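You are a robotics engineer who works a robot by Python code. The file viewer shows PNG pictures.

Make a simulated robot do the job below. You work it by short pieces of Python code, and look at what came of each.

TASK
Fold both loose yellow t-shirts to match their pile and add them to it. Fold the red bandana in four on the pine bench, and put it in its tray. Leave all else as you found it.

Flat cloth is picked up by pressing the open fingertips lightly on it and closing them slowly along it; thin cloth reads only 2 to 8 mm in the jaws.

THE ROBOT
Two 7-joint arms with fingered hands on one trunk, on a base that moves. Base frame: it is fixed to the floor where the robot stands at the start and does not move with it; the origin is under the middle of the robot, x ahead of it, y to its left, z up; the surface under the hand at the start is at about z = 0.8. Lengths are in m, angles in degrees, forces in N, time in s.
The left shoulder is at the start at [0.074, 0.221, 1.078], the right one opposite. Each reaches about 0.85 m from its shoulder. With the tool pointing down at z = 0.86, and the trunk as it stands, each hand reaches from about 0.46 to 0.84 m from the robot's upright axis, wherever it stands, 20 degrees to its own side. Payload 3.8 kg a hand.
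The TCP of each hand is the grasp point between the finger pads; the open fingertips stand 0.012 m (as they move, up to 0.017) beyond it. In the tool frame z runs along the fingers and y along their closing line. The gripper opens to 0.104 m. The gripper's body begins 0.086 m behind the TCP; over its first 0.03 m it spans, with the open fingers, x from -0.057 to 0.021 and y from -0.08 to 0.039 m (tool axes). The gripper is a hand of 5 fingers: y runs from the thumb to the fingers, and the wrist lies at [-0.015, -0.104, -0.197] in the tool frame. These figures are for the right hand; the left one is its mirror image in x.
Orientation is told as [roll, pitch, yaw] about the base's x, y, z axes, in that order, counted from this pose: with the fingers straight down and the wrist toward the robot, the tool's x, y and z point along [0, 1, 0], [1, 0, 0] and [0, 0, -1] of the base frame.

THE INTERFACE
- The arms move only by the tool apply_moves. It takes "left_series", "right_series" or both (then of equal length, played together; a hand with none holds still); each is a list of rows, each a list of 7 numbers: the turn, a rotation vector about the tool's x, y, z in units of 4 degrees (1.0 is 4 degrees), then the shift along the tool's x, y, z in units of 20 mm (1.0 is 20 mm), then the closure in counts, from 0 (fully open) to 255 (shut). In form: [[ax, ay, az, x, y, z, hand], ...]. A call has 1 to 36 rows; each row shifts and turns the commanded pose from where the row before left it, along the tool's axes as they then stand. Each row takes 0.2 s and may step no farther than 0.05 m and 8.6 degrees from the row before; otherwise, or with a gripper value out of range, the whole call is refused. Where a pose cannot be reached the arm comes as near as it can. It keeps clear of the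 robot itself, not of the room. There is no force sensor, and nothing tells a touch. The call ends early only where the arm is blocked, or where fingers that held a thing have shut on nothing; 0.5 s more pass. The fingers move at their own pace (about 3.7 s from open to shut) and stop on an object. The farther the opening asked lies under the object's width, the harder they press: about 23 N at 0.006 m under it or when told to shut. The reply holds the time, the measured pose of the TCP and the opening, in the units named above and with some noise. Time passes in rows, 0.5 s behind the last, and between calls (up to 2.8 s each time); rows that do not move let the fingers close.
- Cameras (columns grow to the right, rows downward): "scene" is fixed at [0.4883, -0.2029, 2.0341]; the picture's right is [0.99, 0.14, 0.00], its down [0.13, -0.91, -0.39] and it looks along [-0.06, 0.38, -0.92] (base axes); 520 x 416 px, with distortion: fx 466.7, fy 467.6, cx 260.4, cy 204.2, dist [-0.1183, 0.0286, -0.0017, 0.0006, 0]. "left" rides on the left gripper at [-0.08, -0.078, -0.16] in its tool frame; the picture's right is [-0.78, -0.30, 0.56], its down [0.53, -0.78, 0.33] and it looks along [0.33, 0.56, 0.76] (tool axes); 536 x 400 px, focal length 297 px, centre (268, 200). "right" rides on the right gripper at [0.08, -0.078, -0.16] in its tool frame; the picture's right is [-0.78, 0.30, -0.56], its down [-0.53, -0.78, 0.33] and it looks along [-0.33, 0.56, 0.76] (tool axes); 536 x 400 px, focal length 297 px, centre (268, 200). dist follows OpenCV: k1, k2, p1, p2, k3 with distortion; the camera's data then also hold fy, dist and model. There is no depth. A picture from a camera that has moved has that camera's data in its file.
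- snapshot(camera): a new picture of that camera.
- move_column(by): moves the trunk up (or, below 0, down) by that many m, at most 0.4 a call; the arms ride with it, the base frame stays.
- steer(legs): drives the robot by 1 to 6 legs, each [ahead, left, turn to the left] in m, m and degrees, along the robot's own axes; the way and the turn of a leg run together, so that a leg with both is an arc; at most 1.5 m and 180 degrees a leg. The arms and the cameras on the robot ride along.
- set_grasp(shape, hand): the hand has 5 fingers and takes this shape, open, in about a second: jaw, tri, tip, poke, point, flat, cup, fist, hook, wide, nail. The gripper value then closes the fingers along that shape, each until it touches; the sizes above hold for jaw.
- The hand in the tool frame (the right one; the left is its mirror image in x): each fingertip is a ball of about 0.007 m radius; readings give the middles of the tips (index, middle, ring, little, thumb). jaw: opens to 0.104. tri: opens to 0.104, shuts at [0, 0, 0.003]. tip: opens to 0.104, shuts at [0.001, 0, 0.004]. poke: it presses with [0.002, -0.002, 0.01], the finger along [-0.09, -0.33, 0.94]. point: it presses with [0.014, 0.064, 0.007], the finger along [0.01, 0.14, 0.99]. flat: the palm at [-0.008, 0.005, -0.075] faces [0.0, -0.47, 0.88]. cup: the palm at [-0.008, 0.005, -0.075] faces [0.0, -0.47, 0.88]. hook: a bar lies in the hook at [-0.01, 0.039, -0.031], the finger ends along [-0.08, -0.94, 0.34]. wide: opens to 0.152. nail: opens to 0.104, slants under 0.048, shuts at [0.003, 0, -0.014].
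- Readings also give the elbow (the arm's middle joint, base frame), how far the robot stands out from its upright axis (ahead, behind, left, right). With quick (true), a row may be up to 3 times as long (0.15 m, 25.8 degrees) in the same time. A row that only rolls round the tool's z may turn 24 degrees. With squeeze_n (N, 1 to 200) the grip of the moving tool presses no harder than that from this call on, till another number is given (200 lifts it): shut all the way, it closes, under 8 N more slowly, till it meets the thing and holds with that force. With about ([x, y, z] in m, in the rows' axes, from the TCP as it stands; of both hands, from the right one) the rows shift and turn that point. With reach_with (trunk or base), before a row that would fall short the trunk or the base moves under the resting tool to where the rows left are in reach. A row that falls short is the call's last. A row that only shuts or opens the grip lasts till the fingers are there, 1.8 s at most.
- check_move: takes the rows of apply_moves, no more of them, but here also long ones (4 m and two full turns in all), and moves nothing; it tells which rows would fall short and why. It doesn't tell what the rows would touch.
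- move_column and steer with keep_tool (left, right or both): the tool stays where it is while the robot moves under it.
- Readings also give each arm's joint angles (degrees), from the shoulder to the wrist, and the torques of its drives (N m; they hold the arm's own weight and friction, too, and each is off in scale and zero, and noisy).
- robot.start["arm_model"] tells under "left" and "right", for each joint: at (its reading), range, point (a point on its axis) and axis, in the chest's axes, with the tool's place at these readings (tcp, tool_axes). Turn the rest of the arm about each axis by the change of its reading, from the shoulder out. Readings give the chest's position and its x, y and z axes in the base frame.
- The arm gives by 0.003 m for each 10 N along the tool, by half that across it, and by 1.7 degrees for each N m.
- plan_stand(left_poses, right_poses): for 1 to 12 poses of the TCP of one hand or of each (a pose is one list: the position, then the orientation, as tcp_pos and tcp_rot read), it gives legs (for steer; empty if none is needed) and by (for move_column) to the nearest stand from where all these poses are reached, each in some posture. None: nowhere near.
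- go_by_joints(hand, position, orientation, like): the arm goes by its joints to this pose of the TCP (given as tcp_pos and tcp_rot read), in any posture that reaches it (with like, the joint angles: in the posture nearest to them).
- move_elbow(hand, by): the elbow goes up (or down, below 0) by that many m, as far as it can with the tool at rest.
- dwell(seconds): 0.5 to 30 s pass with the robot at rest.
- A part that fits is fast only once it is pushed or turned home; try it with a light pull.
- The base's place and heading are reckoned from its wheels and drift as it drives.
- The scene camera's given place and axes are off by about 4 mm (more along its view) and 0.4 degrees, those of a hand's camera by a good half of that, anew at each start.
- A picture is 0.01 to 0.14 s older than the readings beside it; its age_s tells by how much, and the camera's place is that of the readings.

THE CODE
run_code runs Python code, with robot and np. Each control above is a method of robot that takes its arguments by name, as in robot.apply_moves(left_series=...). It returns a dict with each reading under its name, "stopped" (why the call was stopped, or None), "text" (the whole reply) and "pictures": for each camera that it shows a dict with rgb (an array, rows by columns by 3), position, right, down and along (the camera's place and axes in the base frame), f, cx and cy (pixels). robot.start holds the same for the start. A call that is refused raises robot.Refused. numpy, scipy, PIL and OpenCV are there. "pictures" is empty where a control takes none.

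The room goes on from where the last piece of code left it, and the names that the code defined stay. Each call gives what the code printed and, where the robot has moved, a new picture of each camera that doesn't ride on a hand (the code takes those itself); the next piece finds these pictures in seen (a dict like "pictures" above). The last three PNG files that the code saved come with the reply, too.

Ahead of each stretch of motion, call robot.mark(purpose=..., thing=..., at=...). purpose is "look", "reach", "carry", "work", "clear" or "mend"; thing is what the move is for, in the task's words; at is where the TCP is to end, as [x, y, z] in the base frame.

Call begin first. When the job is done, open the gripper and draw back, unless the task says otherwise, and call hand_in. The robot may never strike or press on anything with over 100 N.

Request:
begin()

```text
The code runs in /workdir/runs/start0.
t: 0.0
left_tcp_pos: [0.3612, 0.4636, 1.0245]
left_tcp_rot: [-0.3, 0.2, -0.3]
left_finger_gap: 0.1036
left_shape: jaw
left_fingertips: [[-0.0058, 0.058, 0.0024], [0.01, 0.0589, 0.0038], [0.0275, 0.0594, -0.0002], [0.0428, 0.057, -0.019], [0.0006, -0.0587, 0.0019]]
left_joint angles: [-23.3, 64.7, 78.8, 123.1, 86.7, -97.4, 8.3]
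left_joint torques: [3.63, 9.98, 5.46, 0.57, -0.1, 0.74, 0.18]
left_elbow: [0.0201, 0.4971, 0.9949]
right_tcp_pos: [0.4241, 0.0609, 0.9745]
right_tcp_rot: [-0.2, 0.1, 0.4]
right_finger_gap: 0.1036
right_shape: jaw
right_fingertips: [[0.0058, 0.0577, 0.003], [-0.0112, 0.0588, 0.0039], [-0.0286, 0.0586, -0.0002], [-0.0434, 0.057, -0.02], [0.0003, -0.0591, 0.002]]
right_joint angles: [116.8, 17.6, -84.4, 117.1, -110.3, 98.2, -83.5]
right_joint torques: [12.5, 0.18, 5.15, -0.79, -0.88, 0.09, 0.02]
right_elbow: [0.352, -0.2809, 1.1499]
trunk travel left (down, up): [-0.163, 0.293]
robot x, y, heading: [0.0023, -0.0012, 0.0]
stands out: [0.5, 0.32, 0.56, 0.34]
chest position: [0.0351, 0.0, 1.0861]
chest axes: [[0.9747, -0.0001, -0.2233], [0.0, 1.0, -0.0001], [0.2233, 0.0001, 0.9747]]
at 0 s; pictures: scene
```

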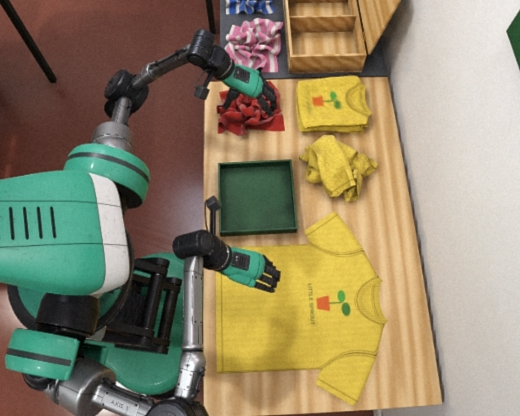

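```python
from PIL import Image
import cv2, json
print(robot.start.keys())
print(robot.start['text'])
print(robot.start['arm_model'])
P={}
for c in ['scene','left','right']:
    r=robot.snapshot(camera=c)
    p=r['pictures'][c]; P[c]=p
    print({k:v for k,v in p.items() if k!='rgb'})
    im=Image.fromarray(p['rgb']); 
    s=3 if c=='scene' else 2
    im.resize((im.width*s,im.height*s),Image.LANCZOS).save(f'{c}0.png')
```

```text
dict_keys(['stopped', 'text', 't', 'left_tcp_pos', 'left_tcp_rot', 'left_finger_gap', 'left_shape', 'left_fingertips', 'left_joint angles', 'left_joint torques', 'left_elbow', 'right_tcp_pos', 'right_tcp_rot', 'right_finger_gap', 'right_shape', 'right_fingertips', 'right_joint angles', 'right_joint torques', 'right_elbow', 'trunk travel left (down, up)', 'robot x, y, heading', 'stands out', 'chest position', 'chest axes', 'pictures', 'arm_model'])
t: 0.0
left_tcp_pos: [0.3612, 0.4636, 1.0245]
left_tcp_rot: [-0.3, 0.2, -0.3]
left_finger_gap: 0.1036
left_shape: jaw
left_fingertips: [[-0.0058, 0.058, 0.0024], [0.01, 0.0589, 0.0038], [0.0275, 0.0594, -0.0002], [0.0428, 0.057, -0.019], [0.0006, -0.0587, 0.0019]]
left_joint angles: [-23.3, 64.7, 78.8, 123.1, 86.7, -97.4, 8.3]
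left_joint torques: [3.63, 9.98, 5.46, 0.57, -0.1, 0.74, 0.18]
left_elbow: [0.0201, 0.4971, 0.9949]
right_tcp_pos: [0.4241, 0.0609, 0.9745]
right_tcp_rot: [-0.2, 0.1, 0.4]
right_finger_gap: 0.1036
right_shape: jaw
right_fingertips: [[0.0058, 0.0577, 0.003], [-0.0112, 0.0588, 0.0039], [-0.0286, 0.0586, -0.0002], [-0.0434, 0.057, -0.02], [0.0003, -0.0591, 0.002]]
right_joint angles: [116.8, 17.6, -84.4, 117.1, -110.3, 98.2, -83.5]
right_joint torques: [12.5, 0.18, 5.15, -0.79, -0.88, 0.09, 0.02]
right_elbow: [0.352, -0.2809, 1.1499]
trunk travel left (down, up): [-0.163, 0.293]
robot x, y, heading: [0.0023, -0.0012, 0.0]
stands out: [0.5, 0.32, 0.56, 0.34]
chest position: [0.0351, 0.0, 1.0861]
chest axes: [[0.9747, -0.0001, -0.2233], [0.0, 1.0, -0.0001], [0.2233, 0.0001, 0.9747]]
{'left': {'at': [-23.32, 64.67, 78.79, 123.11, 86.66, -97.36, 8.28], 'range': [[-66.0, 170.0], [-23.0, 147.0], [-147.0, 147.0], [2.0, 144.0], [-164.0, 164.0], [-115.0, 115.0], [-172.0, 172.0]], 'point': [[0.0397, 0.1519, 0.0002], [0.0397, 0.221, 0.0002], [0.0249, 0.3002, -0.0342], [0.0059, 0.4973, -0.0926], [0.0665, 0.5116, -0.0031], [0.186, 0.4798, 0.1825], [0.228, 0.4794, 0.147]], 'axis': [[0.0, -1.0, -0.0001], [0.9184, 0.0001, -0.3956], [0.1693, -0.9039, 0.3928], [0.8314, -0.083, -0.5494], [-0.5358, 0.1424, -0.8323], [-0.0987, -0.9895, -0.1058], [-0.7631, 0.007, 0.6463]], 'slides': [False, False, False, False, False, False, False], 'tcp': [0.3313, 0.4633, 0.0132], 'tool_axes': [[0.0057, 1.0, -0.0042], [0.9754, -0.0046, 0.2205], [0.2205, -0.0053, -0.9754]]}, 'right': {'at': [116.85, 17.6, -84.39, 117.1, -110.31, 98.23, -83.52], 'range': [[-66.0, 170.0], [-23.0, 147.0], [-147.0, 147.0], [2.0, 144.0], [-164.0, 164.0], [-115.0, 115.0], [-172.0, 172.0]], 'point': [[0.0397, -0.1522, 0.0002], [0.0397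, -0.2212, 0.0002], [0.1142, -0.2477, 0.0379], [0.2947, -0.2815, 0.1325], [0.3004, -0.1736, 0.1472], [0.2585, 0.0455, 0.1478], [0.3005, 0.0456, 0.1123]], 'axis': [[0.0, -1.0, -0.0001], [0.4518, 0.0001, -0.8921], [0.8503, -0.3025, 0.4306], [-0.476, -0.0933, 0.8745], [-0.1877, 0.9822, 0.0026], [-0.6406, -0.1204, -0.7584], [0.7638, 0.002, -0.6454]], 'slides': [False, False, False, False, False, False, False], 'tcp': [0.404, 0.0606, -0.0215], 'tool_axes': [[-0.0064, 1.0, -0.0046], [0.9751, 0.0073, 0.2216], [0.2216, -0.003, -0.9751]]}}
{'position': array([ 0.4883, -0.2029,  2.0341]), 'right': array([0.9897, 0.1434, 0.    ]), 'down': array([ 0.1322, -0.9125, -0.3871]), 'along': array([-0.0555,  0.3831, -0.922 ]), 'f': 466.7, 'cx': 260.4, 'cy': 204.2, 'fy': 467.6, 'dist': array([-0.1183,  0.0286, -0.0017,  0.0006,  0.    ]), 'model': 'radial', 'age_s': 0.117}
{'position': array([0.2835, 0.3851, 1.185 ]), 'right': array([-0.3004, -0.7769, -0.5533]), 'down': array([-0.7755,  0.5367, -0.3325]), 'along': array([ 0.5553,  0.3293, -0.7637]), 'f': 297.3, 'cx': 268.0, 'cy': 200.0, 'age_s': 0.11}
{'position': array([0.3466, 0.1418, 1.1342]), 'right': array([ 0.3029, -0.773 ,  0.5574]), 'down': array([-0.7732, -0.5413, -0.3305]), 'along': array([ 0.5573, -0.3309, -0.7616]), 'f': 297.3, 'cx': 268.0, 'cy': 200.0, 'age_s': 0.119}
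at 0 s; pictures: scene0.png, left0.png, right0.png
```

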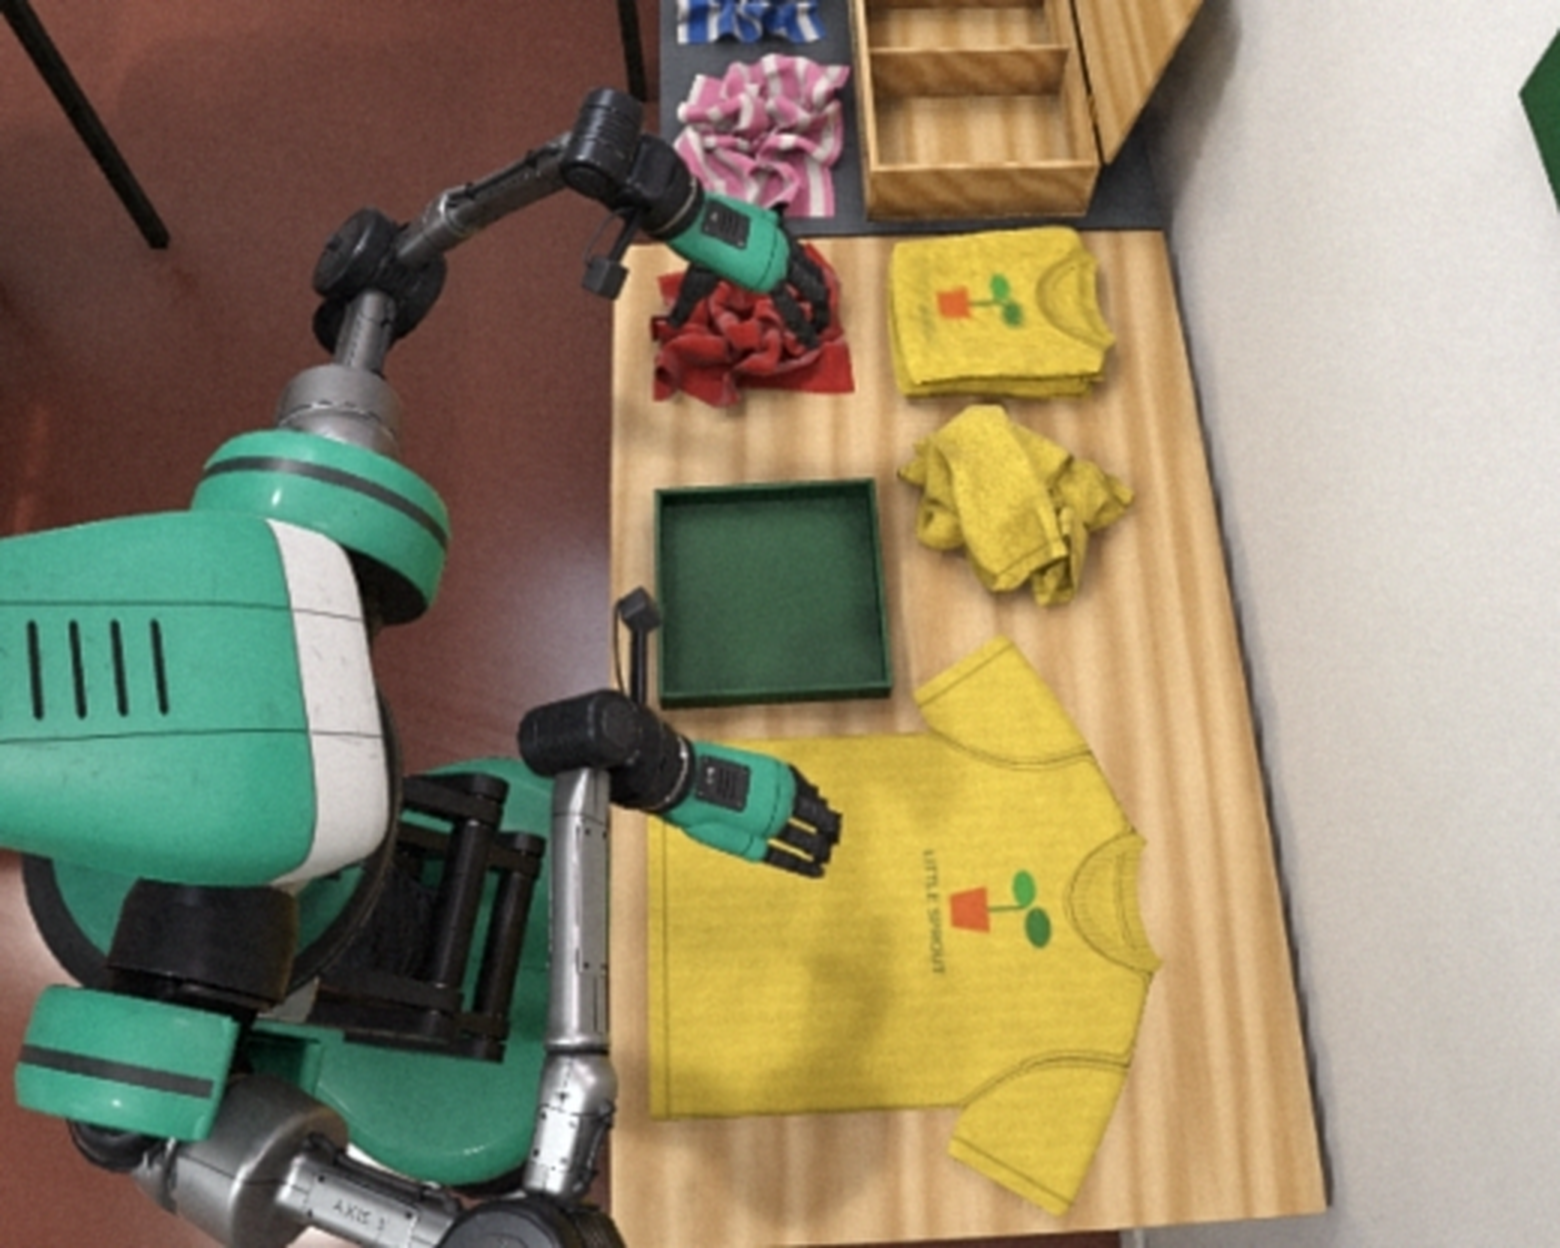

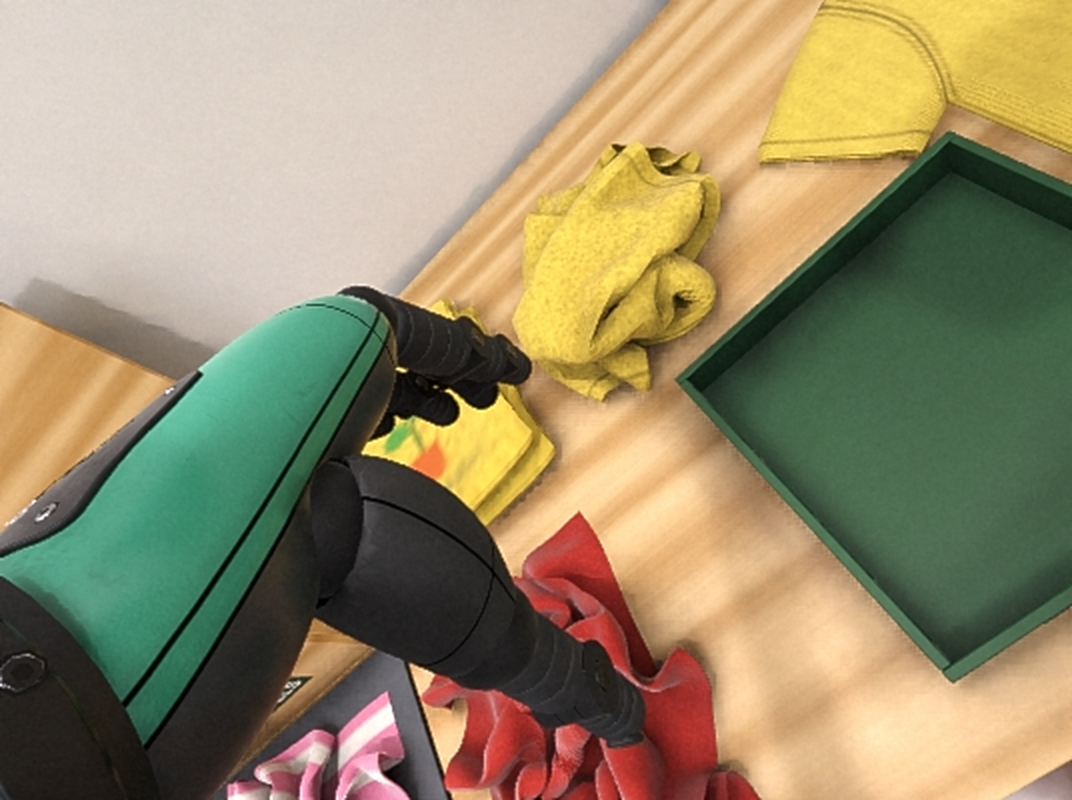

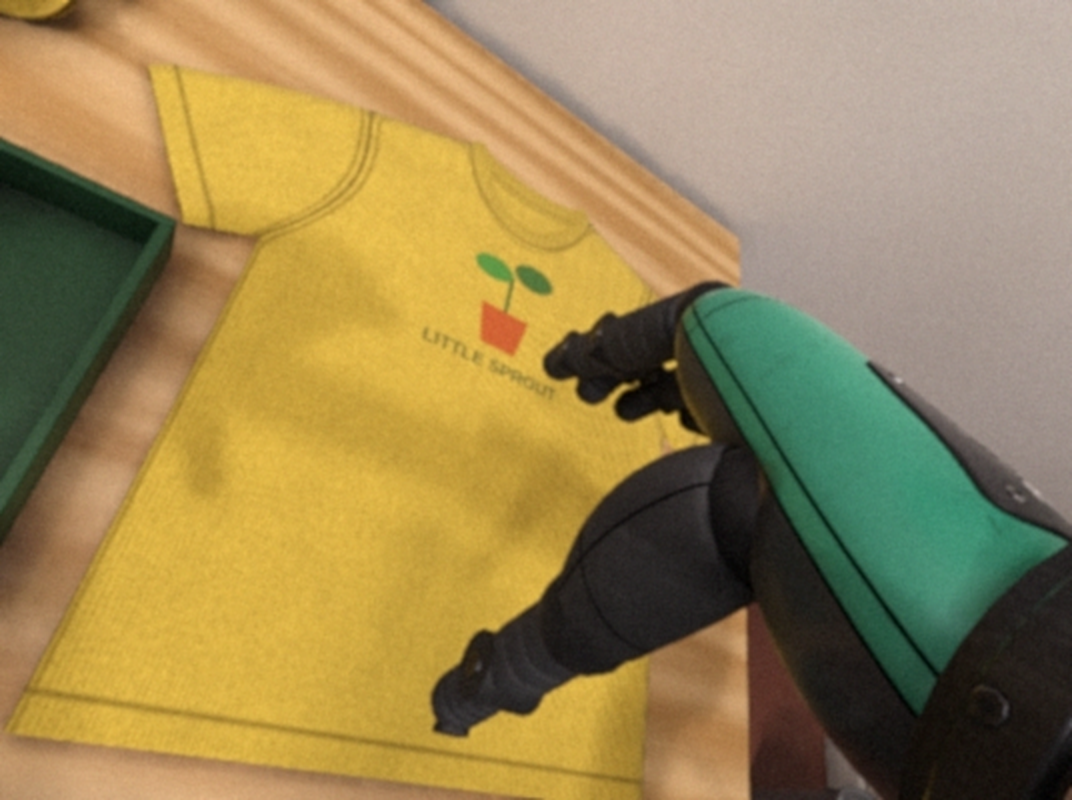

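```python
from PIL import ImageDraw
from scipy.spatial.transform import Rotation as Rot
def proj(p, X):
    X=np.atleast_2d(np.array(X,float)); d=X-p['position']
    z=d@p['along']; x=d@p['right']/z; y=d@p['down']/z
    if 'dist' in p and p.get('dist') is not None:
        k1,k2,p1,p2,k3=p['dist']; r2=x*x+y*y
        rad=1+k1*r2+k2*r2*r2+k3*r2**3
        x,y=x*rad+2*p1*x*y+p2*(r2+2*x*x), y*rad+p1*(r2+2*y*y)+2*p2*x*y
    u=p['f']*x+p['cx']; v=p.get('fy',p['f'])*y+p['cy']
    u=np.where(z>0,u,-1e4)
    return np.stack([u,v],-1)
def ray(p,u,v):
    x=(u-p['cx'])/p['f']; y=(v-p['cy'])/p.get('fy',p['f'])
    if p.get('dist') is not None:
        K=np.eye(3); pt=cv2.undistortPoints(np.array([[[x,y]]],float),K,np.array(p['dist'],float))[0,0]; x,y=pt
    d=p['along']+x*p['right']+y*p['down']
    return d/np.linalg.norm(d)
def bp(p,u,v,z=0.8):
    d=ray(p,u,v); return p['position']+d*(z-p['position'][2])/d[2]
def tri(obs):
    A=np.zeros((3,3)); b=np.zeros(3)
    for p,u,v in obs:
        d=ray(p,u,v); M=np.eye(3)-np.outer(d,d); A+=M; b+=M@p['position']
    X=np.linalg.solve(A,b)
    return X,[np.round(proj(p,X)[0]-[u,v],1) for p,u,v in obs]
def ortho(p,xr=(0.25,0.95),yr=(-0.35,0.85),z=0.8,res=0.001,name=None,grid=0.05,pts=None):
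    # picture: up = +x (away from robot), left = +y
    xs=np.arange(xr[1],xr[0],-res); ys=np.arange(yr[1],yr[0],-res)
    XX,YY=np.meshgrid(xs,ys,indexing='ij')
    uv=proj(p,np.stack([XX.ravel(),YY.ravel(),np.full(XX.size,z)],-1)).reshape(XX.shape+(2,)).astype(np.float32)
    img=cv2.remap(np.ascontiguousarray(p['rgb']),uv[...,0],uv[...,1],cv2.INTER_CUBIC)
    if name is None: return img
    im=Image.fromarray(img); d=ImageDraw.Draw(im,'RGBA')
    if grid:
        for x in np.arange(np.ceil(xr[0]/grid)*grid,xr[1],grid):
            r=(xr[1]-x)/res; d.line([(0,r),(im.width,r)],fill=(0,0,255,50)); d.text((2,r-11),f'{x:.2f}',fill=(0,0,255,255))
        for y in np.arange(np.ceil(yr[0]/grid)*grid,yr[1],grid):
            c=(yr[1]-y)/res; d.line([(c,0),(c,im.height)],fill=(0,0,255,50)); d.text((c+2,2),f'{y:.2f}',fill=(0,0,255,255))
    if pts is not None:
        for q in pts:
            r=(xr[1]-q[0])/res; c=(yr[1]-q[1])/res; d.ellipse([c-3,r-3,c+3,r+3],outline=(255,0,255,255))
    im.save(name); return img
def avgsnap(cam='scene',n=6):
    ps=[robot.snapshot(camera=cam)['pictures'][cam] for i in range(n)]
    p=dict(ps[-1]); p['rgb']=np.mean([q['rgb'].astype(float) for q in ps],0).round().astype(np.uint8); return p
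S0=avgsnap('scene',10); L0=avgsnap('left',4); R0=avgsnap('right',6)
ortho(S0,name='o.png',res=0.0008)
# triangulate
print('sleeve corner far',tri([(S0,1003/3,635/3),(L0,759/2,163/2),(R0,149/2,66/2)]))
print('tray corner',tri([(S0,890/3,687/3),(L0,951/2,132/2),(R0,175/2,219/2)]))
print('collar l',tri([(S0,1137/3,829/3),(R0,475/2,143/2)]))
print('pot',tri([(S0,987/3,887/3),(R0,482/2,302/2)]))
print('armpit',tri([(S0,930/3,733/3),(L0,949/2,103/2),(R0,257/2,238/2)]))
print('bandana corner',tri([(S0,854/3,391/3),(L0,579/2,512/2)]))
c=Image.fromarray(S0['rgb']).crop((280,60,400,210)); c.resize((960,1200),Image.BICUBIC).save('c.png')
```

```text
sleeve corner far (array([0.62311137, 0.30867078, 0.80890776]), [array([-0.9,  1.5]), array([-2.3,  0.2]), array([-0.8, -1.6])])
tray corner (array([0.5227881 , 0.23093467, 0.84433214]), [array([-0.7,  0.8]), array([-2.2, -0.7]), array([-1.4, -0.6])])
collar l (array([0.75946755, 0.13758342, 0.81230083]), [array([-0.7,  1.6]), array([-1.4, -2.8])])
pot (array([0.63066976, 0.07018266, 0.80882015]), [array([-0.6,  0.8]), array([-0.6, -1.7])])
armpit (array([0.56461466, 0.20437775, 0.81091884]), [array([-0.9,  0.7]), array([-2. ,  0.3]), array([ 0.2, -0.9])])
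bandana corner (array([0.45164237, 0.54982189, 0.81480563]), [array([-0.7,  1.4]), array([-3.3,  0. ])])
at 0 s; pictures: o.png, c.png
```

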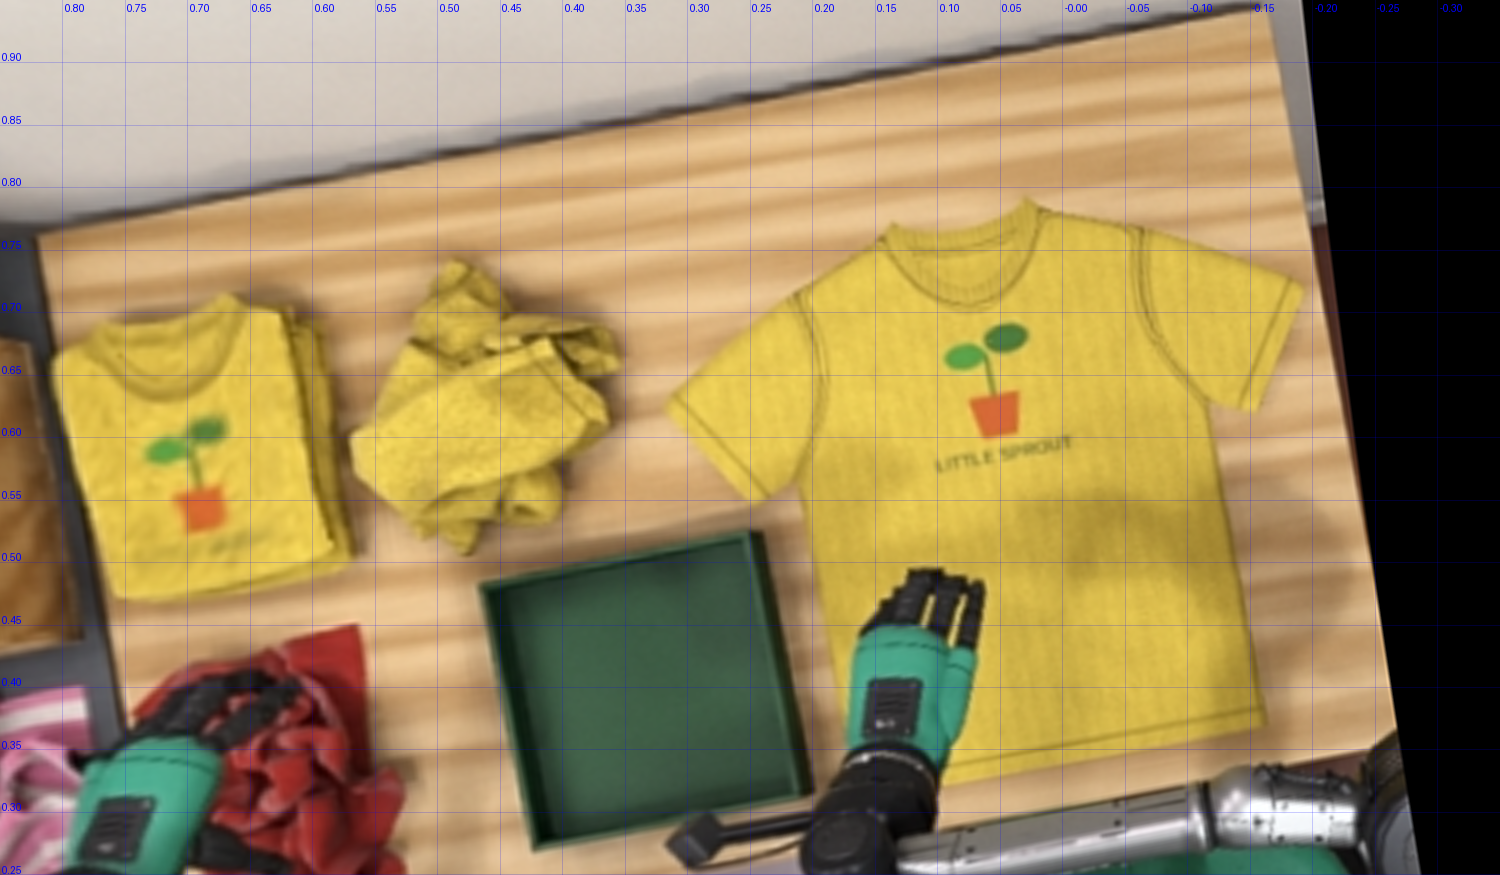

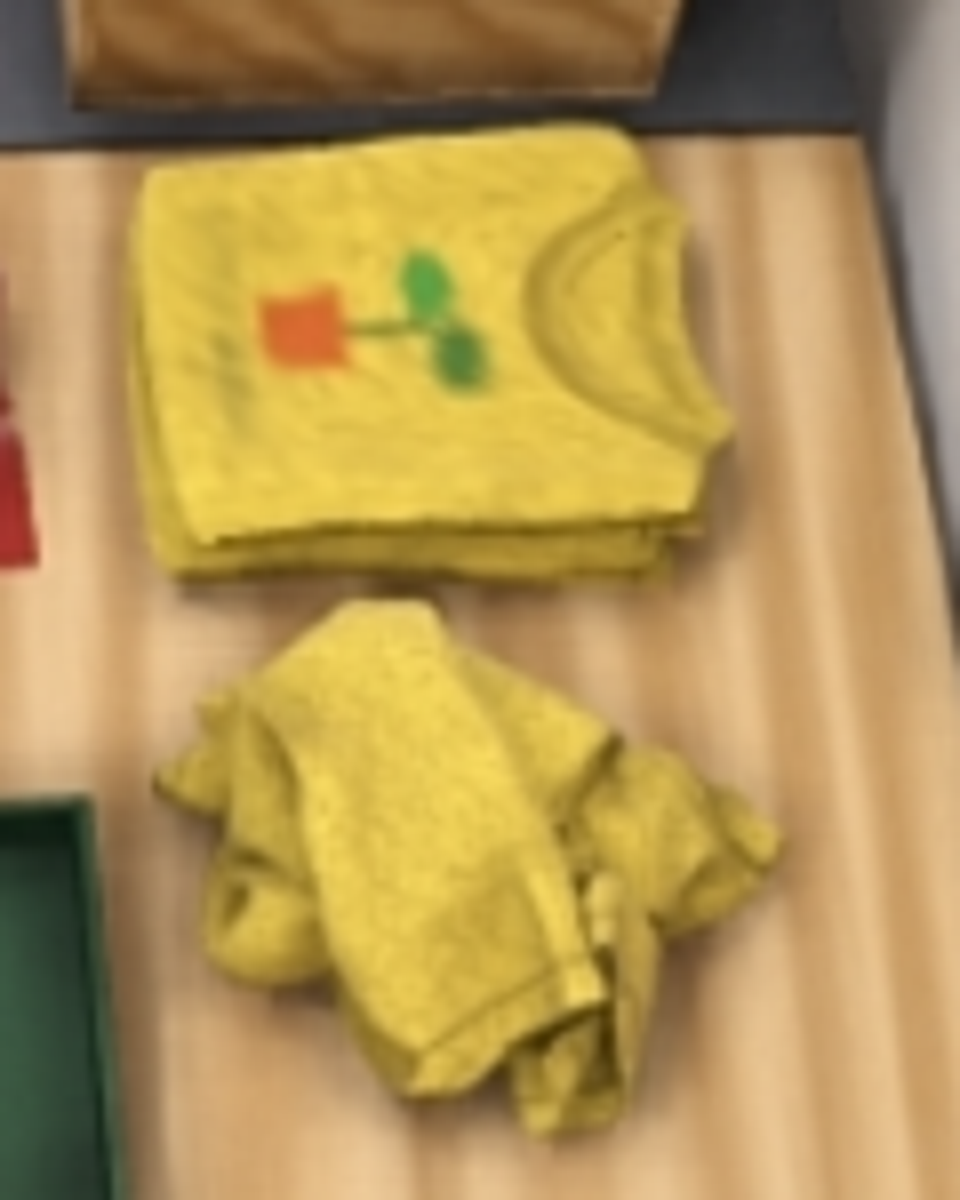

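```python
import time,datetime,os
print(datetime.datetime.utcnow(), os.cpu_count())
print([m for m in dir(robot) if not m.startswith('_')])
R0m=np.array([[0,1,0],[1,0,0],[0,0,-1.]]).T   # columns tool axes in base
def rpy2R(r): return Rot.from_euler('xyz',r,degrees=True).as_matrix()@R0m
def R2rpy(R): return Rot.from_matrix(R@R0m.T).as_euler('xyz',degrees=True)
AM=robot.start['arm_model']
def rod(a,t):
    K=np.array([[0,-a[2],a[1]],[a[2],0,-a[0]],[-a[1],a[0],0]]); return np.eye(3)+np.sin(t)*K+(1-np.cos(t))*K@K
AMn={h:dict(at=np.array(AM[h]['at']),pt=np.array(AM[h]['point']),ax=np.array([np.array(a)/np.linalg.norm(a) for a in AM[h]['axis']]),rg=np.array(AM[h]['range']),tcp=np.array(AM[h]['tcp']),R=Rot.from_matrix(np.array(AM[h]['tool_axes']).T).as_matrix()) for h in AM}
def fk(h,q,full=False):
    m=AMn[h]; R=np.eye(3); t=np.zeros(3); pts=[]; axs=[]
    for i in range(7):
        pts.append(R@m['pt'][i]+t); axs.append(R@m['ax'][i])
        Ri=rod(m['ax'][i],np.radians(q[i]-m['at'][i])); t=t+R@(m['pt'][i]-Ri@m['pt'][i]); R=R@Ri
    p=R@m['tcp']+t; Rt=R@m['R']
    return (p,Rt,np.array(pts),np.array(axs)) if full else (p,Rt)
st=robot.start
cp=np.array(st['chest position']); cR=np.array(st['chest axes']).T
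for h in ['left','right']:
    p,R,pts,axs=fk(h,st[h+'_joint angles'],True); print(cp+cR@p,R2rpy(cR@R)); print(np.round(cp+pts@cR.T,3))
    p,R,pts,axs=fk(h,np.zeros(7),True); print(np.round(pts,3),np.round(axs,2),p)
for i in range(5):
    r=robot.snapshot(camera='scene'); print(r['t'],r['right_tcp_pos'],r['right_tcp_rot'],r['right_joint torques'],r['right_fingertips'])
print(r['text'])
print(robot.plan_stand(left_poses=[[0.73,0.18,0.82,0,0,0]],right_poses=[[0.76,-0.03,0.82,0,0,0]]))
```

```text
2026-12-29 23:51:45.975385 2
['Refused', 'start']
[0.36089825 0.46313004 1.02512609] [-0.32797721  0.18173681 -0.28221684]
[[0.074 0.152 1.077]
 [0.074 0.221 1.077]
 [0.052 0.3   1.047]
 [0.02  0.497 0.995]
 [0.099 0.512 1.068]
 [0.257 0.48  1.223]
 [0.29  0.479 1.179]]
[[ 0.04   0.152  0.   ]
 [ 0.04   0.221  0.   ]
 [ 0.04   0.221 -0.087]
 [ 0.069  0.221 -0.292]
 [ 0.04   0.221 -0.397]
 [ 0.04   0.221 -0.62 ]
 [ 0.04   0.221 -0.675]] [[ 0. -1. -0.]
 [ 1.  0.  0.]
 [-0. -0.  1.]
 [ 0. -1. -0.]
 [-0. -0.  1.]
 [ 0. -1. -0.]
 [-0. -0.  1.]] [ 0.00467362  0.20615814 -0.84008895]
[0.423947   0.06064828 0.97453966] [-0.15415098  0.16705409  0.41503404]
[[ 0.074 -0.152  1.077]
 [ 0.074 -0.221  1.077]
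 [ 0.155 -0.248  1.097]
 [ 0.352 -0.282  1.149]
 [ 0.361 -0.174  1.162]
 [ 0.32   0.045  1.172]
 [ 0.353  0.046  1.128]]
[[ 0.04  -0.152  0.   ]
 [ 0.04  -0.221  0.   ]
 [ 0.04  -0.221 -0.087]
 [ 0.069 -0.221 -0.292]
 [ 0.04  -0.221 -0.397]
 [ 0.04  -0.221 -0.62 ]
 [ 0.04  -0.221 -0.675]] [[ 0. -1. -0.]
 [-1.  0. -0.]
 [ 0. -0. -1.]
 [-0. -1. -0.]
 [ 0.  0. -1.]
 [-0. -1. -0.]
 [ 0.  0. -1.]] [ 0.00450783 -0.20625771 -0.84032089]
Traceback (most recent call last):
  File "code3", line 25, in <module>
    r=robot.snapshot(camera='scene'); print(r['t'],r['right_tcp_pos'],r['right_tcp_rot'],r['right_joint torques'],r['right_fingertips'])
                                            ~^^^^^
KeyError: 't'
at 0 s; pictures: none, as the robot has not moved
```

```python
r=robot.snapshot(camera='scene'); print(r.keys(), r['text'])
print(robot.plan_stand(left_poses=[[0.73,0.18,0.82,0,0,0]],right_poses=[[0.76,-0.03,0.82,0,0,0]]))
print(robot.plan_stand(left_poses=[[0.73,0.18,0.82,0,0,0],[0.36,0.18,0.82,0,0,0]],right_poses=[[0.76,-0.03,0.82,0,0,0],[0.36,-0.03,0.82,0,0,0]]))
print(robot.check_move(right_series=[[0,0,0,-4,16,7.5,0]]))
print(robot.check_move(right_series=[[0,0,0,-4,24,7.5,0]]))
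ortho(S0,xr=(-0.4,1.1),yr=(-0.5,1.3),z=0.808,res=0.0015,name='o.png',grid=0.1)
```

```text
dict_keys(['stopped', 'text', 'taken', 'pictures']) taken
{'stopped': None, 'text': 'legs: [[0.075, 0.0, 0.0]]\nby: -0.1', 'legs': [[0.075, 0.0, 0.0]], 'by': -0.1, 'pictures': {}}
{'stopped': None, 'text': 'legs: None\nby: None', 'legs': None, 'by': None, 'pictures': {}}
{'stopped': None, 'text': 'every row is in reach\nright fingertips at the last pose, as now bent (base frame): [[0.802, -0.011, 0.822], [0.803, -0.028, 0.821], [0.803, -0.045, 0.825], [0.802, -0.06, 0.844], [0.685, -0.018, 0.823]]', 'every row is in reach': '', 'right fingertips at the last pose, as now bent (base frame)': [[0.802, -0.011, 0.822], [0.803, -0.028, 0.821], [0.803, -0.045, 0.825], [0.802, -0.06, 0.844], [0.685, -0.018, 0.823]], 'pictures': {}}
{'stopped': None, 'text': 'right hand would fall short: row 1 (row 1: the arm is stretched; short by 0.149 m and 0.0 degrees; no clear posture reaches the last pose from here; it does with the base 0.2 m ahead and 0.0 to the left; with reach_with the robot looks for a place from which the rows are in reach)\nright fingertips at the last pose, as now bent (base frame): [[0.962, -0.01, 0.821], [0.963, -0.027, 0.82], [0.963, -0.044, 0.824], [0.962, -0.059, 0.843], [0.845, -0.017, 0.822]]', 'right hand would fall short': 'row 1 (row 1: the arm is stretched; short by 0.149 m and 0.0 degrees; no clear posture reaches the last pose from here; it does with the base 0.2 m ahead and 0.0 to the left; with reach_with the robot looks for a place from which the rows are in reach)', 'right fingertips at the last pose, as now bent (base frame)': [[0.962, -0.01, 0.821], [0.963, -0.027, 0.82], [0.963, -0.044, 0.824], [0.962, -0.059, 0.843], [0.845, -0.017, 0.822]], 'pictures': {}}
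at 0 s; pictures: scene, o.png
```

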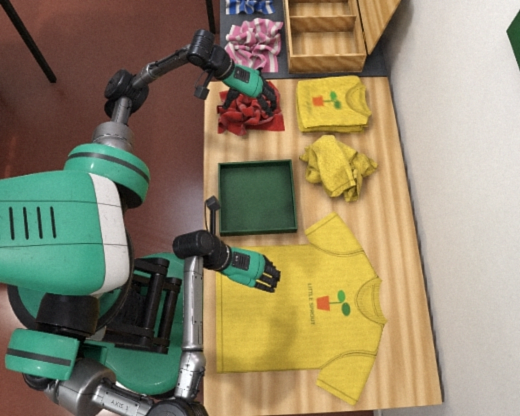

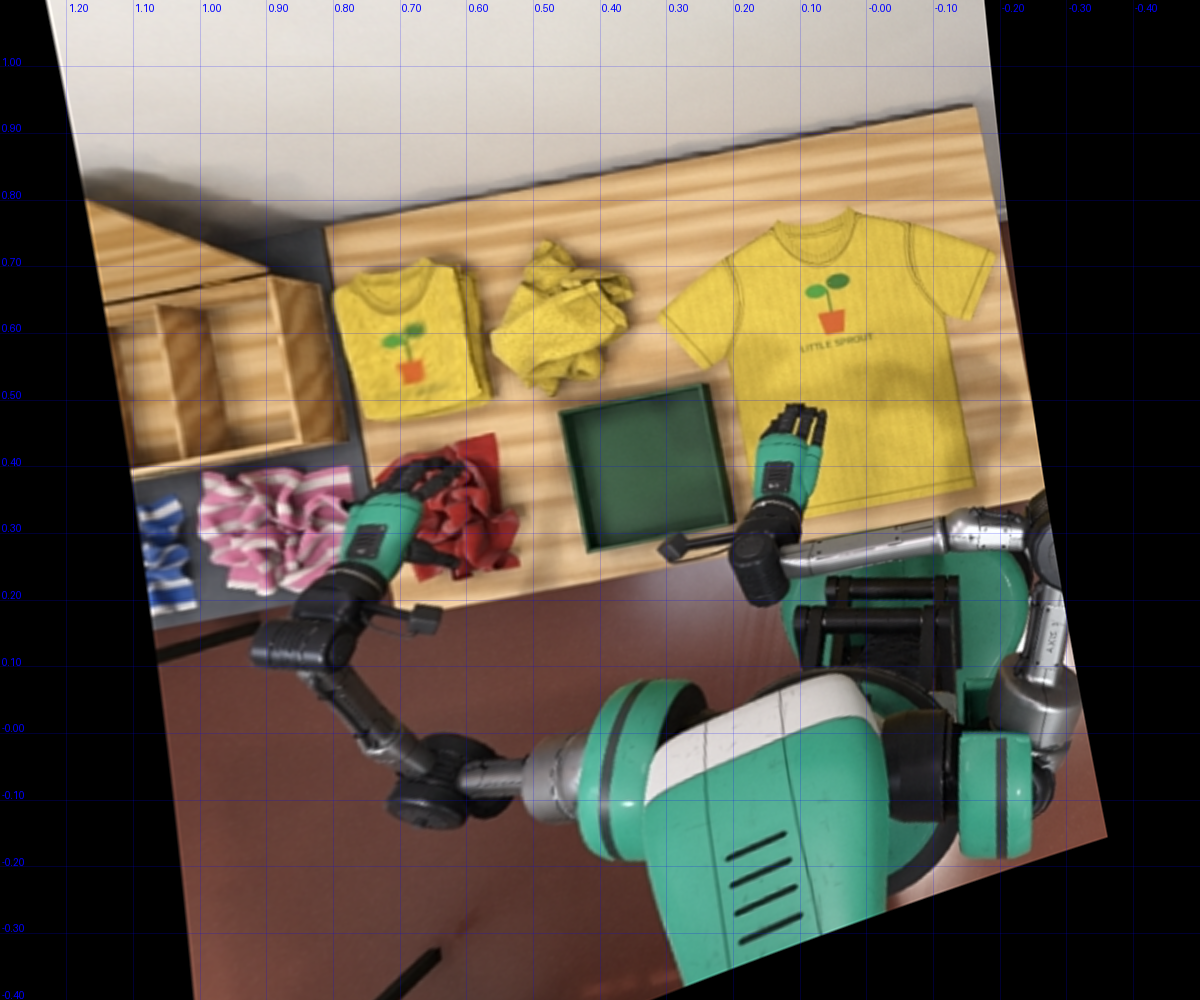

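```python
from scipy.optimize import least_squares
def camcorr(p,x):
    q=dict(p); R=Rot.from_rotvec(x[3:6]).as_matrix()
    q['position']=p['position']+x[:3]
    for k in ['right','down','along']: q[k]=R@p[k]
    return q
# views for picking features
def crop(p,box,s,name,marks=None):
    im=Image.fromarray(p['rgb']).crop(box); im=im.resize((im.width*s,im.height*s),Image.BICUBIC)
    if marks is not None:
        d=ImageDraw.Draw(im)
        for u,v in marks:
            x=(u+0.5-box[0])*s; y=(v+0.5-box[1])*s; d.ellipse([x-4,y-4,x+4,y+4],outline=(255,0,255))
    im.save(name)
a=ortho(S0,xr=(0.25,0.95),yr=(-0.3,0.7),z=0.808)
b=ortho(R0,xr=(0.25,0.95),yr=(-0.3,0.7),z=0.808)
c=ortho(L0,xr=(0.25,0.95),yr=(-0.3,0.7),z=0.808)
Image.fromarray(np.vstack([((a.astype(int)+b)//2).astype(np.uint8),((a.astype(int)+c)//2).astype(np.uint8)])).save('o.png')
def tipsw(r,h):
    R=rpy2R(r[h+'_tcp_rot']); return np.array(r[h+'_tcp_pos'])+np.array(r[h+'_fingertips'])@R.T
crop(R0,(180,130,380,390),4,'c.png',proj(R0,tipsw(st,'right')))
crop(S0,(200,60,300,310),5,'c2.png',np.vstack([proj(S0,tipsw(st,'right')),proj(S0,tipsw(st,'left'))]))
print(robot.check_move(right_series=[[0,0,22.5,0,5,0,0]])['text'])
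print(robot.check_move(right_series=[[0,0,0,0,0,0,128]])['text'])
print(robot.check_move(right_series=[[0,0,0,0,0,0,0]])['text'],tipsw(st,'right'))
```

```text
every row is in reach
right fingertips at the last pose, as now bent (base frame): [[0.53, 0.003, 0.972], [0.513, 0.002, 0.971], [0.496, 0.002, 0.975], [0.481, 0.004, 0.994], [0.523, 0.12, 0.973]]
every row is in reach
right fingertips at the last pose, as now bent (base frame): [[0.482, 0.067, 0.972], [0.483, 0.05, 0.971], [0.483, 0.033, 0.975], [0.481, 0.018, 0.994], [0.365, 0.06, 0.973]]
every row is in reach
right fingertips at the last pose, as now bent (base frame): [[0.482, 0.067, 0.972], [0.483, 0.05, 0.971], [0.483, 0.033, 0.975], [0.481, 0.018, 0.994], [0.365, 0.06, 0.973]] [[0.48175282 0.06709213 0.97137907]
 [0.48297002 0.05009718 0.9705365 ]
 [0.48289866 0.03271067 0.97469755]
 [0.48143619 0.01796931 0.99455186]
 [0.36499599 0.06078039 0.97260212]]
at 0 s; pictures: scene, o.png, c.png, c2.png
```

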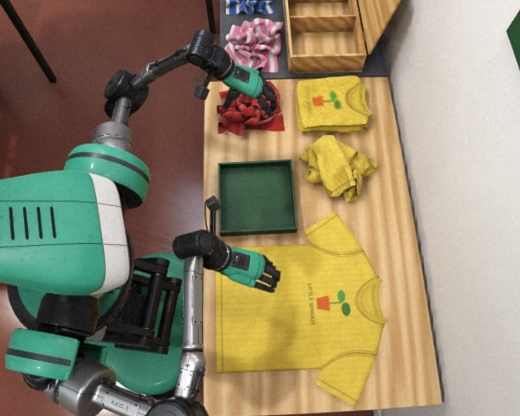

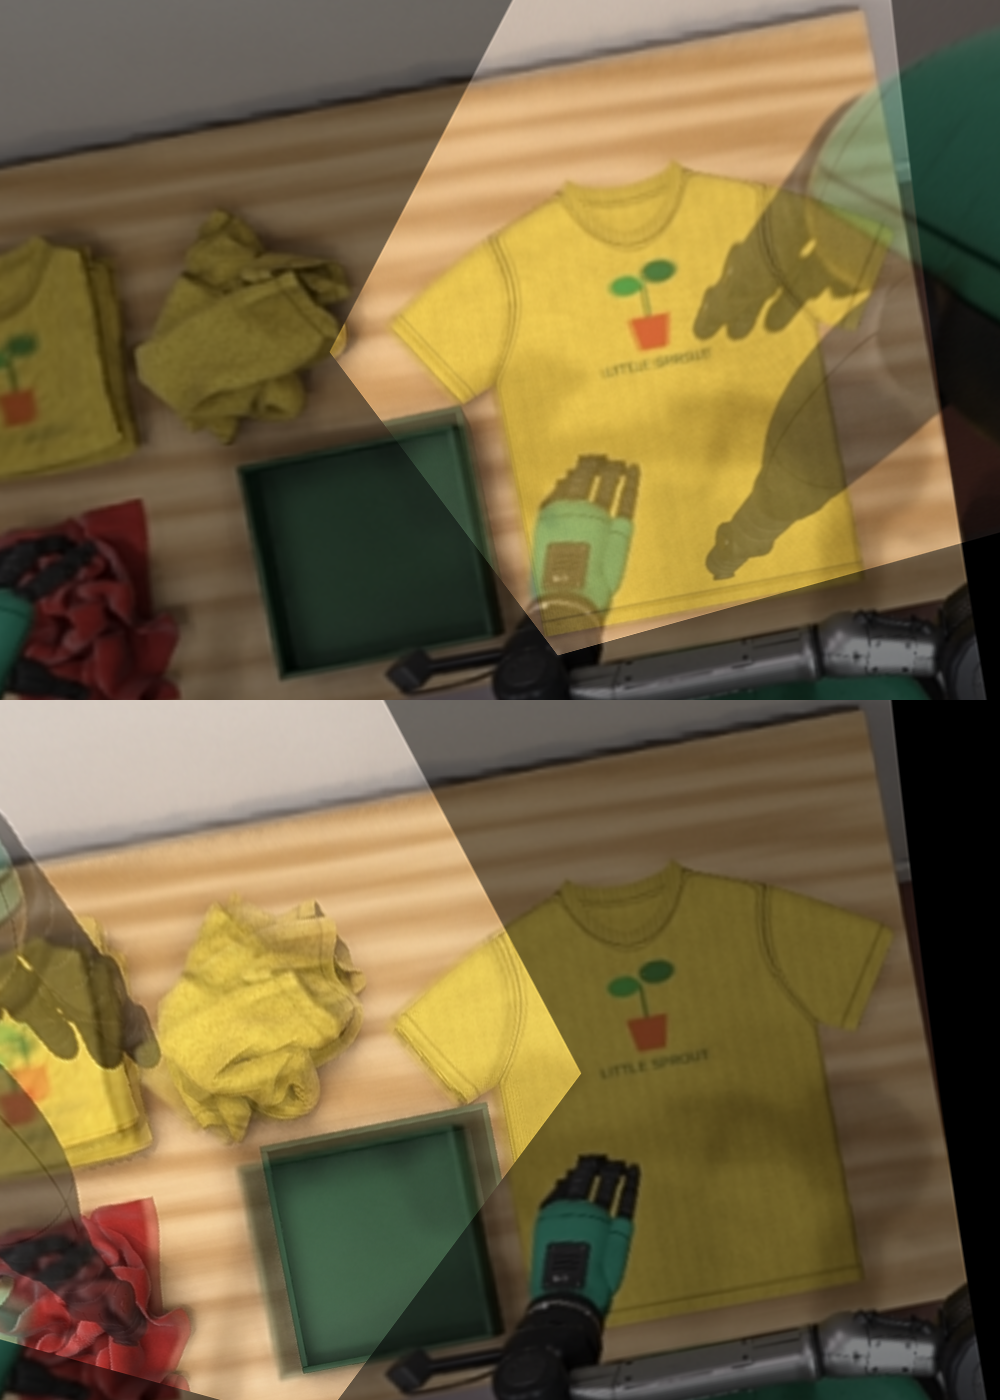

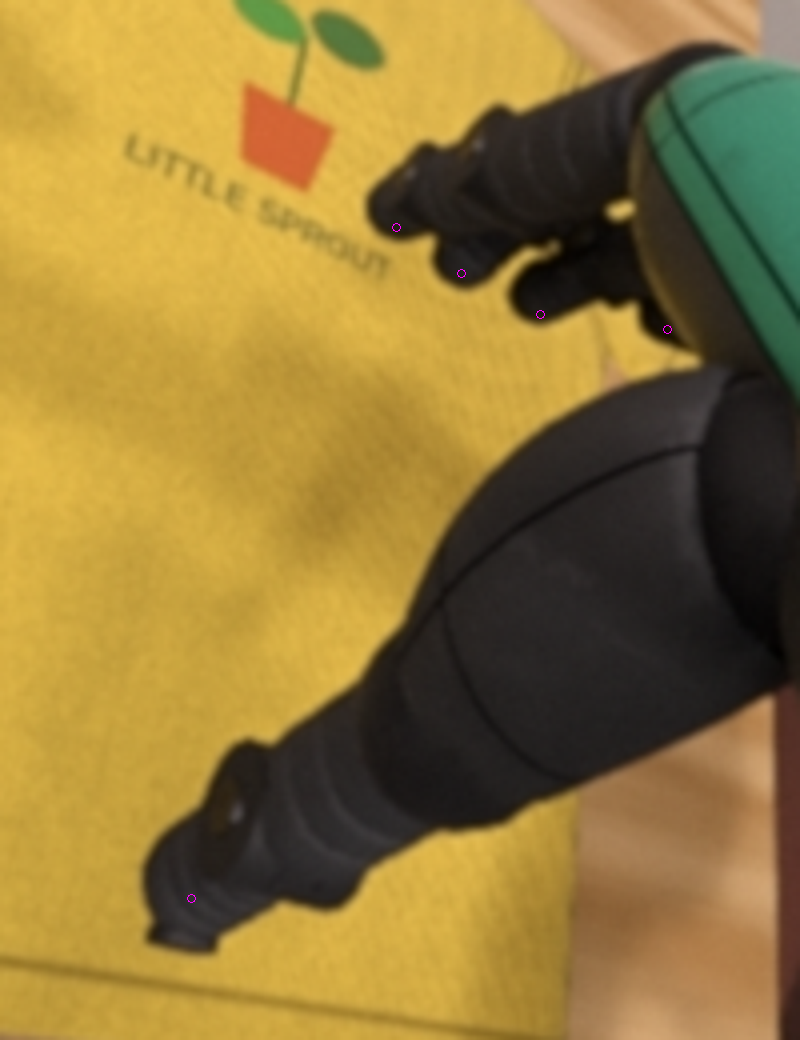

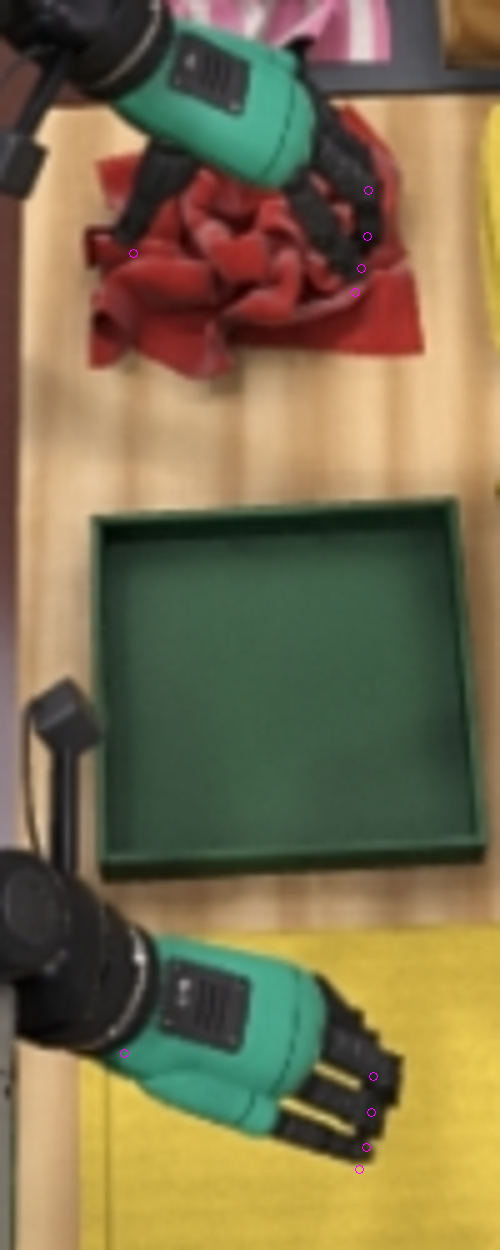

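```python
def hp(img):
    g=cv2.cvtColor(img,cv2.COLOR_RGB2LAB).astype(np.float32)
    g=cv2.GaussianBlur(g,(0,0),2.0)-cv2.GaussianBlur(g,(0,0),8)
    return g
def patchshift(pa,pb,c,z=0.808,h=0.03,s=0.015):
    a=hp(ortho(pa,(c[0]-h-s-.02,c[0]+h+s+.02),(c[1]-h-s-.02,c[1]+h+s+.02),z))[20:-20,20:-20]
    b=hp(ortho(pb,(c[0]-h-s-.02,c[0]+h+s+.02),(c[1]-h-s-.02,c[1]+h+s+.02),z))[20:-20,20:-20]
    k=int(round(s*1000)); t=b[k:-k,k:-k]
    m=cv2.matchTemplate(a,t,cv2.TM_CCOEFF_NORMED); _,mx,_,(j,i)=cv2.minMaxLoc(m)
    di=dj=0
    if 0<i<m.shape[0]-1: di=0.5*(m[i-1,j]-m[i+1,j])/(m[i-1,j]-2*m[i,j]+m[i+1,j])
    if 0<j<m.shape[1]-1: dj=0.5*(m[i,j-1]-m[i,j+1])/(m[i,j-1]-2*m[i,j]+m[i,j+1])
    return np.array([-(i+di-k),-(j+dj-k)])*0.001,mx   # where a sees it minus where b sees it
obs=[]
for nm,pb,cs in [('R',R0,[(0.62,0.055),(0.67,0.065),(0.755,0.135),(0.78,0.03),(0.71,0.21),(0.625,0.29),(0.71,0.08),(0.92,-0.15)]),('L',L0,[(0.625,0.30),(0.71,0.21),(0.57,0.22),(0.43,0.56)])]:
    for c in cs:
        d,m=patchshift(S0,pb,c); print(nm,c,np.round(d,4),round(m,2))
        if m>0.6: obs.append((nm,pb,np.array(c),d))
def res(x):
    Sc=camcorr(S0,x[:6]); Rc=camcorr(R0,x[6:12]); Lc=camcorr(L0,x[12:18]); z=x[18]; out=[]
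    for nm,pb,c,d in obs:
        us=proj(S0,[*(c+d),0.808])[0]; ub=proj(pb,[*c,0.808])[0]
        zz=z-(0.003 if c[0]>0.9 else 0)
        out+=list((bp(Sc,*us,zz)-bp(Rc if nm=='R' else Lc,*ub,zz))[:2]/0.001)
    out+=list(x[:3]/0.004)+list(x[3:6]/np.radians(0.3))+list(x[6:9]/0.003)+list(x[9:12]/np.radians(0.25))+list(x[12:15]/0.003)+list(x[15:18]/np.radians(0.25))
    return out
sol=least_squares(res,np.r_[np.zeros(18),0.808]); print(np.round(sol.x,4), np.sqrt(np.linalg.inv(sol.jac.T@sol.jac)[18,18]), sol.cost)
SC=sol.x[:6].copy(); S0c=camcorr(S0,SC)
for nm,(u,v) in dict(farR=(1328,1209),farL=(1162,231),nearL=(612,244),near=(610,700),near2=(610,1200),right=(700,1247),hemR=(650,1118),slR=(1060,1213),slR2=(948,1154),armR=(959,1106),shR=(1131,1061),colR=(1161,968),colL=(1137,829),shL=(1090,750),slL=(1003,635),slL2=(915,691),armL=(930,733)).items():
    print(nm,np.round(bp(S0c,(u+.5)/3-.5,(v+.5)/3-.5,0.805),4))
```

```text
R (0.62, 0.055) [-0.0019  0.0041] 0.99
R (0.67, 0.065) [-0.0014  0.0042] 0.98
R (0.755, 0.135) [0.0008 0.0057] 0.91
R (0.78, 0.03) [0.0021 0.0027] 0.9
R (0.71, 0.21) [0.0006 0.0057] 0.89
R (0.625, 0.29) [-0.0006  0.0078] 0.76
R (0.71, 0.08) [-0.0012  0.0042] 0.96
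R (0.92, -0.15) [ 0.0033 -0.0024] 0.7
L (0.625, 0.3) [-0.002   0.0123] 0.59
L (0.71, 0.21) [ 0.0106 -0.0068] 0.17
L (0.57, 0.22) [-0.0018  0.0127] 0.65
L (0.43, 0.56) [-0.0024  0.0118] 0.85
[ 1.100e-03 -1.500e-03 -1.600e-03 -4.300e-03 -1.600e-03  1.200e-03
 -1.800e-03 -1.300e-03  3.000e-03  1.500e-03 -4.000e-04 -3.300e-03
  1.200e-03  2.200e-03 -2.100e-03  1.300e-03 -2.000e-04  3.200e-03
  8.077e-01] 0.003526995511176102 6.706331153772692
farR [ 0.9459 -0.1672  0.805 ]
farL [0.7614 0.805  0.805 ]
nearL [0.1735 0.698  0.805 ]
near [0.2714 0.1905 0.805 ]
near2 [ 0.3519 -0.2393  0.805 ]
right [ 0.4313 -0.2643  0.805 ]
hemR [ 0.3733 -0.1693  0.805 ]
slR [ 0.7211 -0.1969  0.805 ]
slR2 [ 0.6239 -0.1622  0.805 ]
armR [ 0.6289 -0.1223  0.805 ]
shR [ 0.7712 -0.0661  0.805 ]
colR [0.7923 0.0164 0.805 ]
colL [0.7638 0.138  0.805 ]
shL [0.7163 0.2063 0.805 ]
slL [0.6268 0.308  0.805 ]
slL2 [0.5503 0.2404 0.805 ]
armL [0.5685 0.2018 0.805 ]
at 0 s; pictures: none, as the robot has not moved
```

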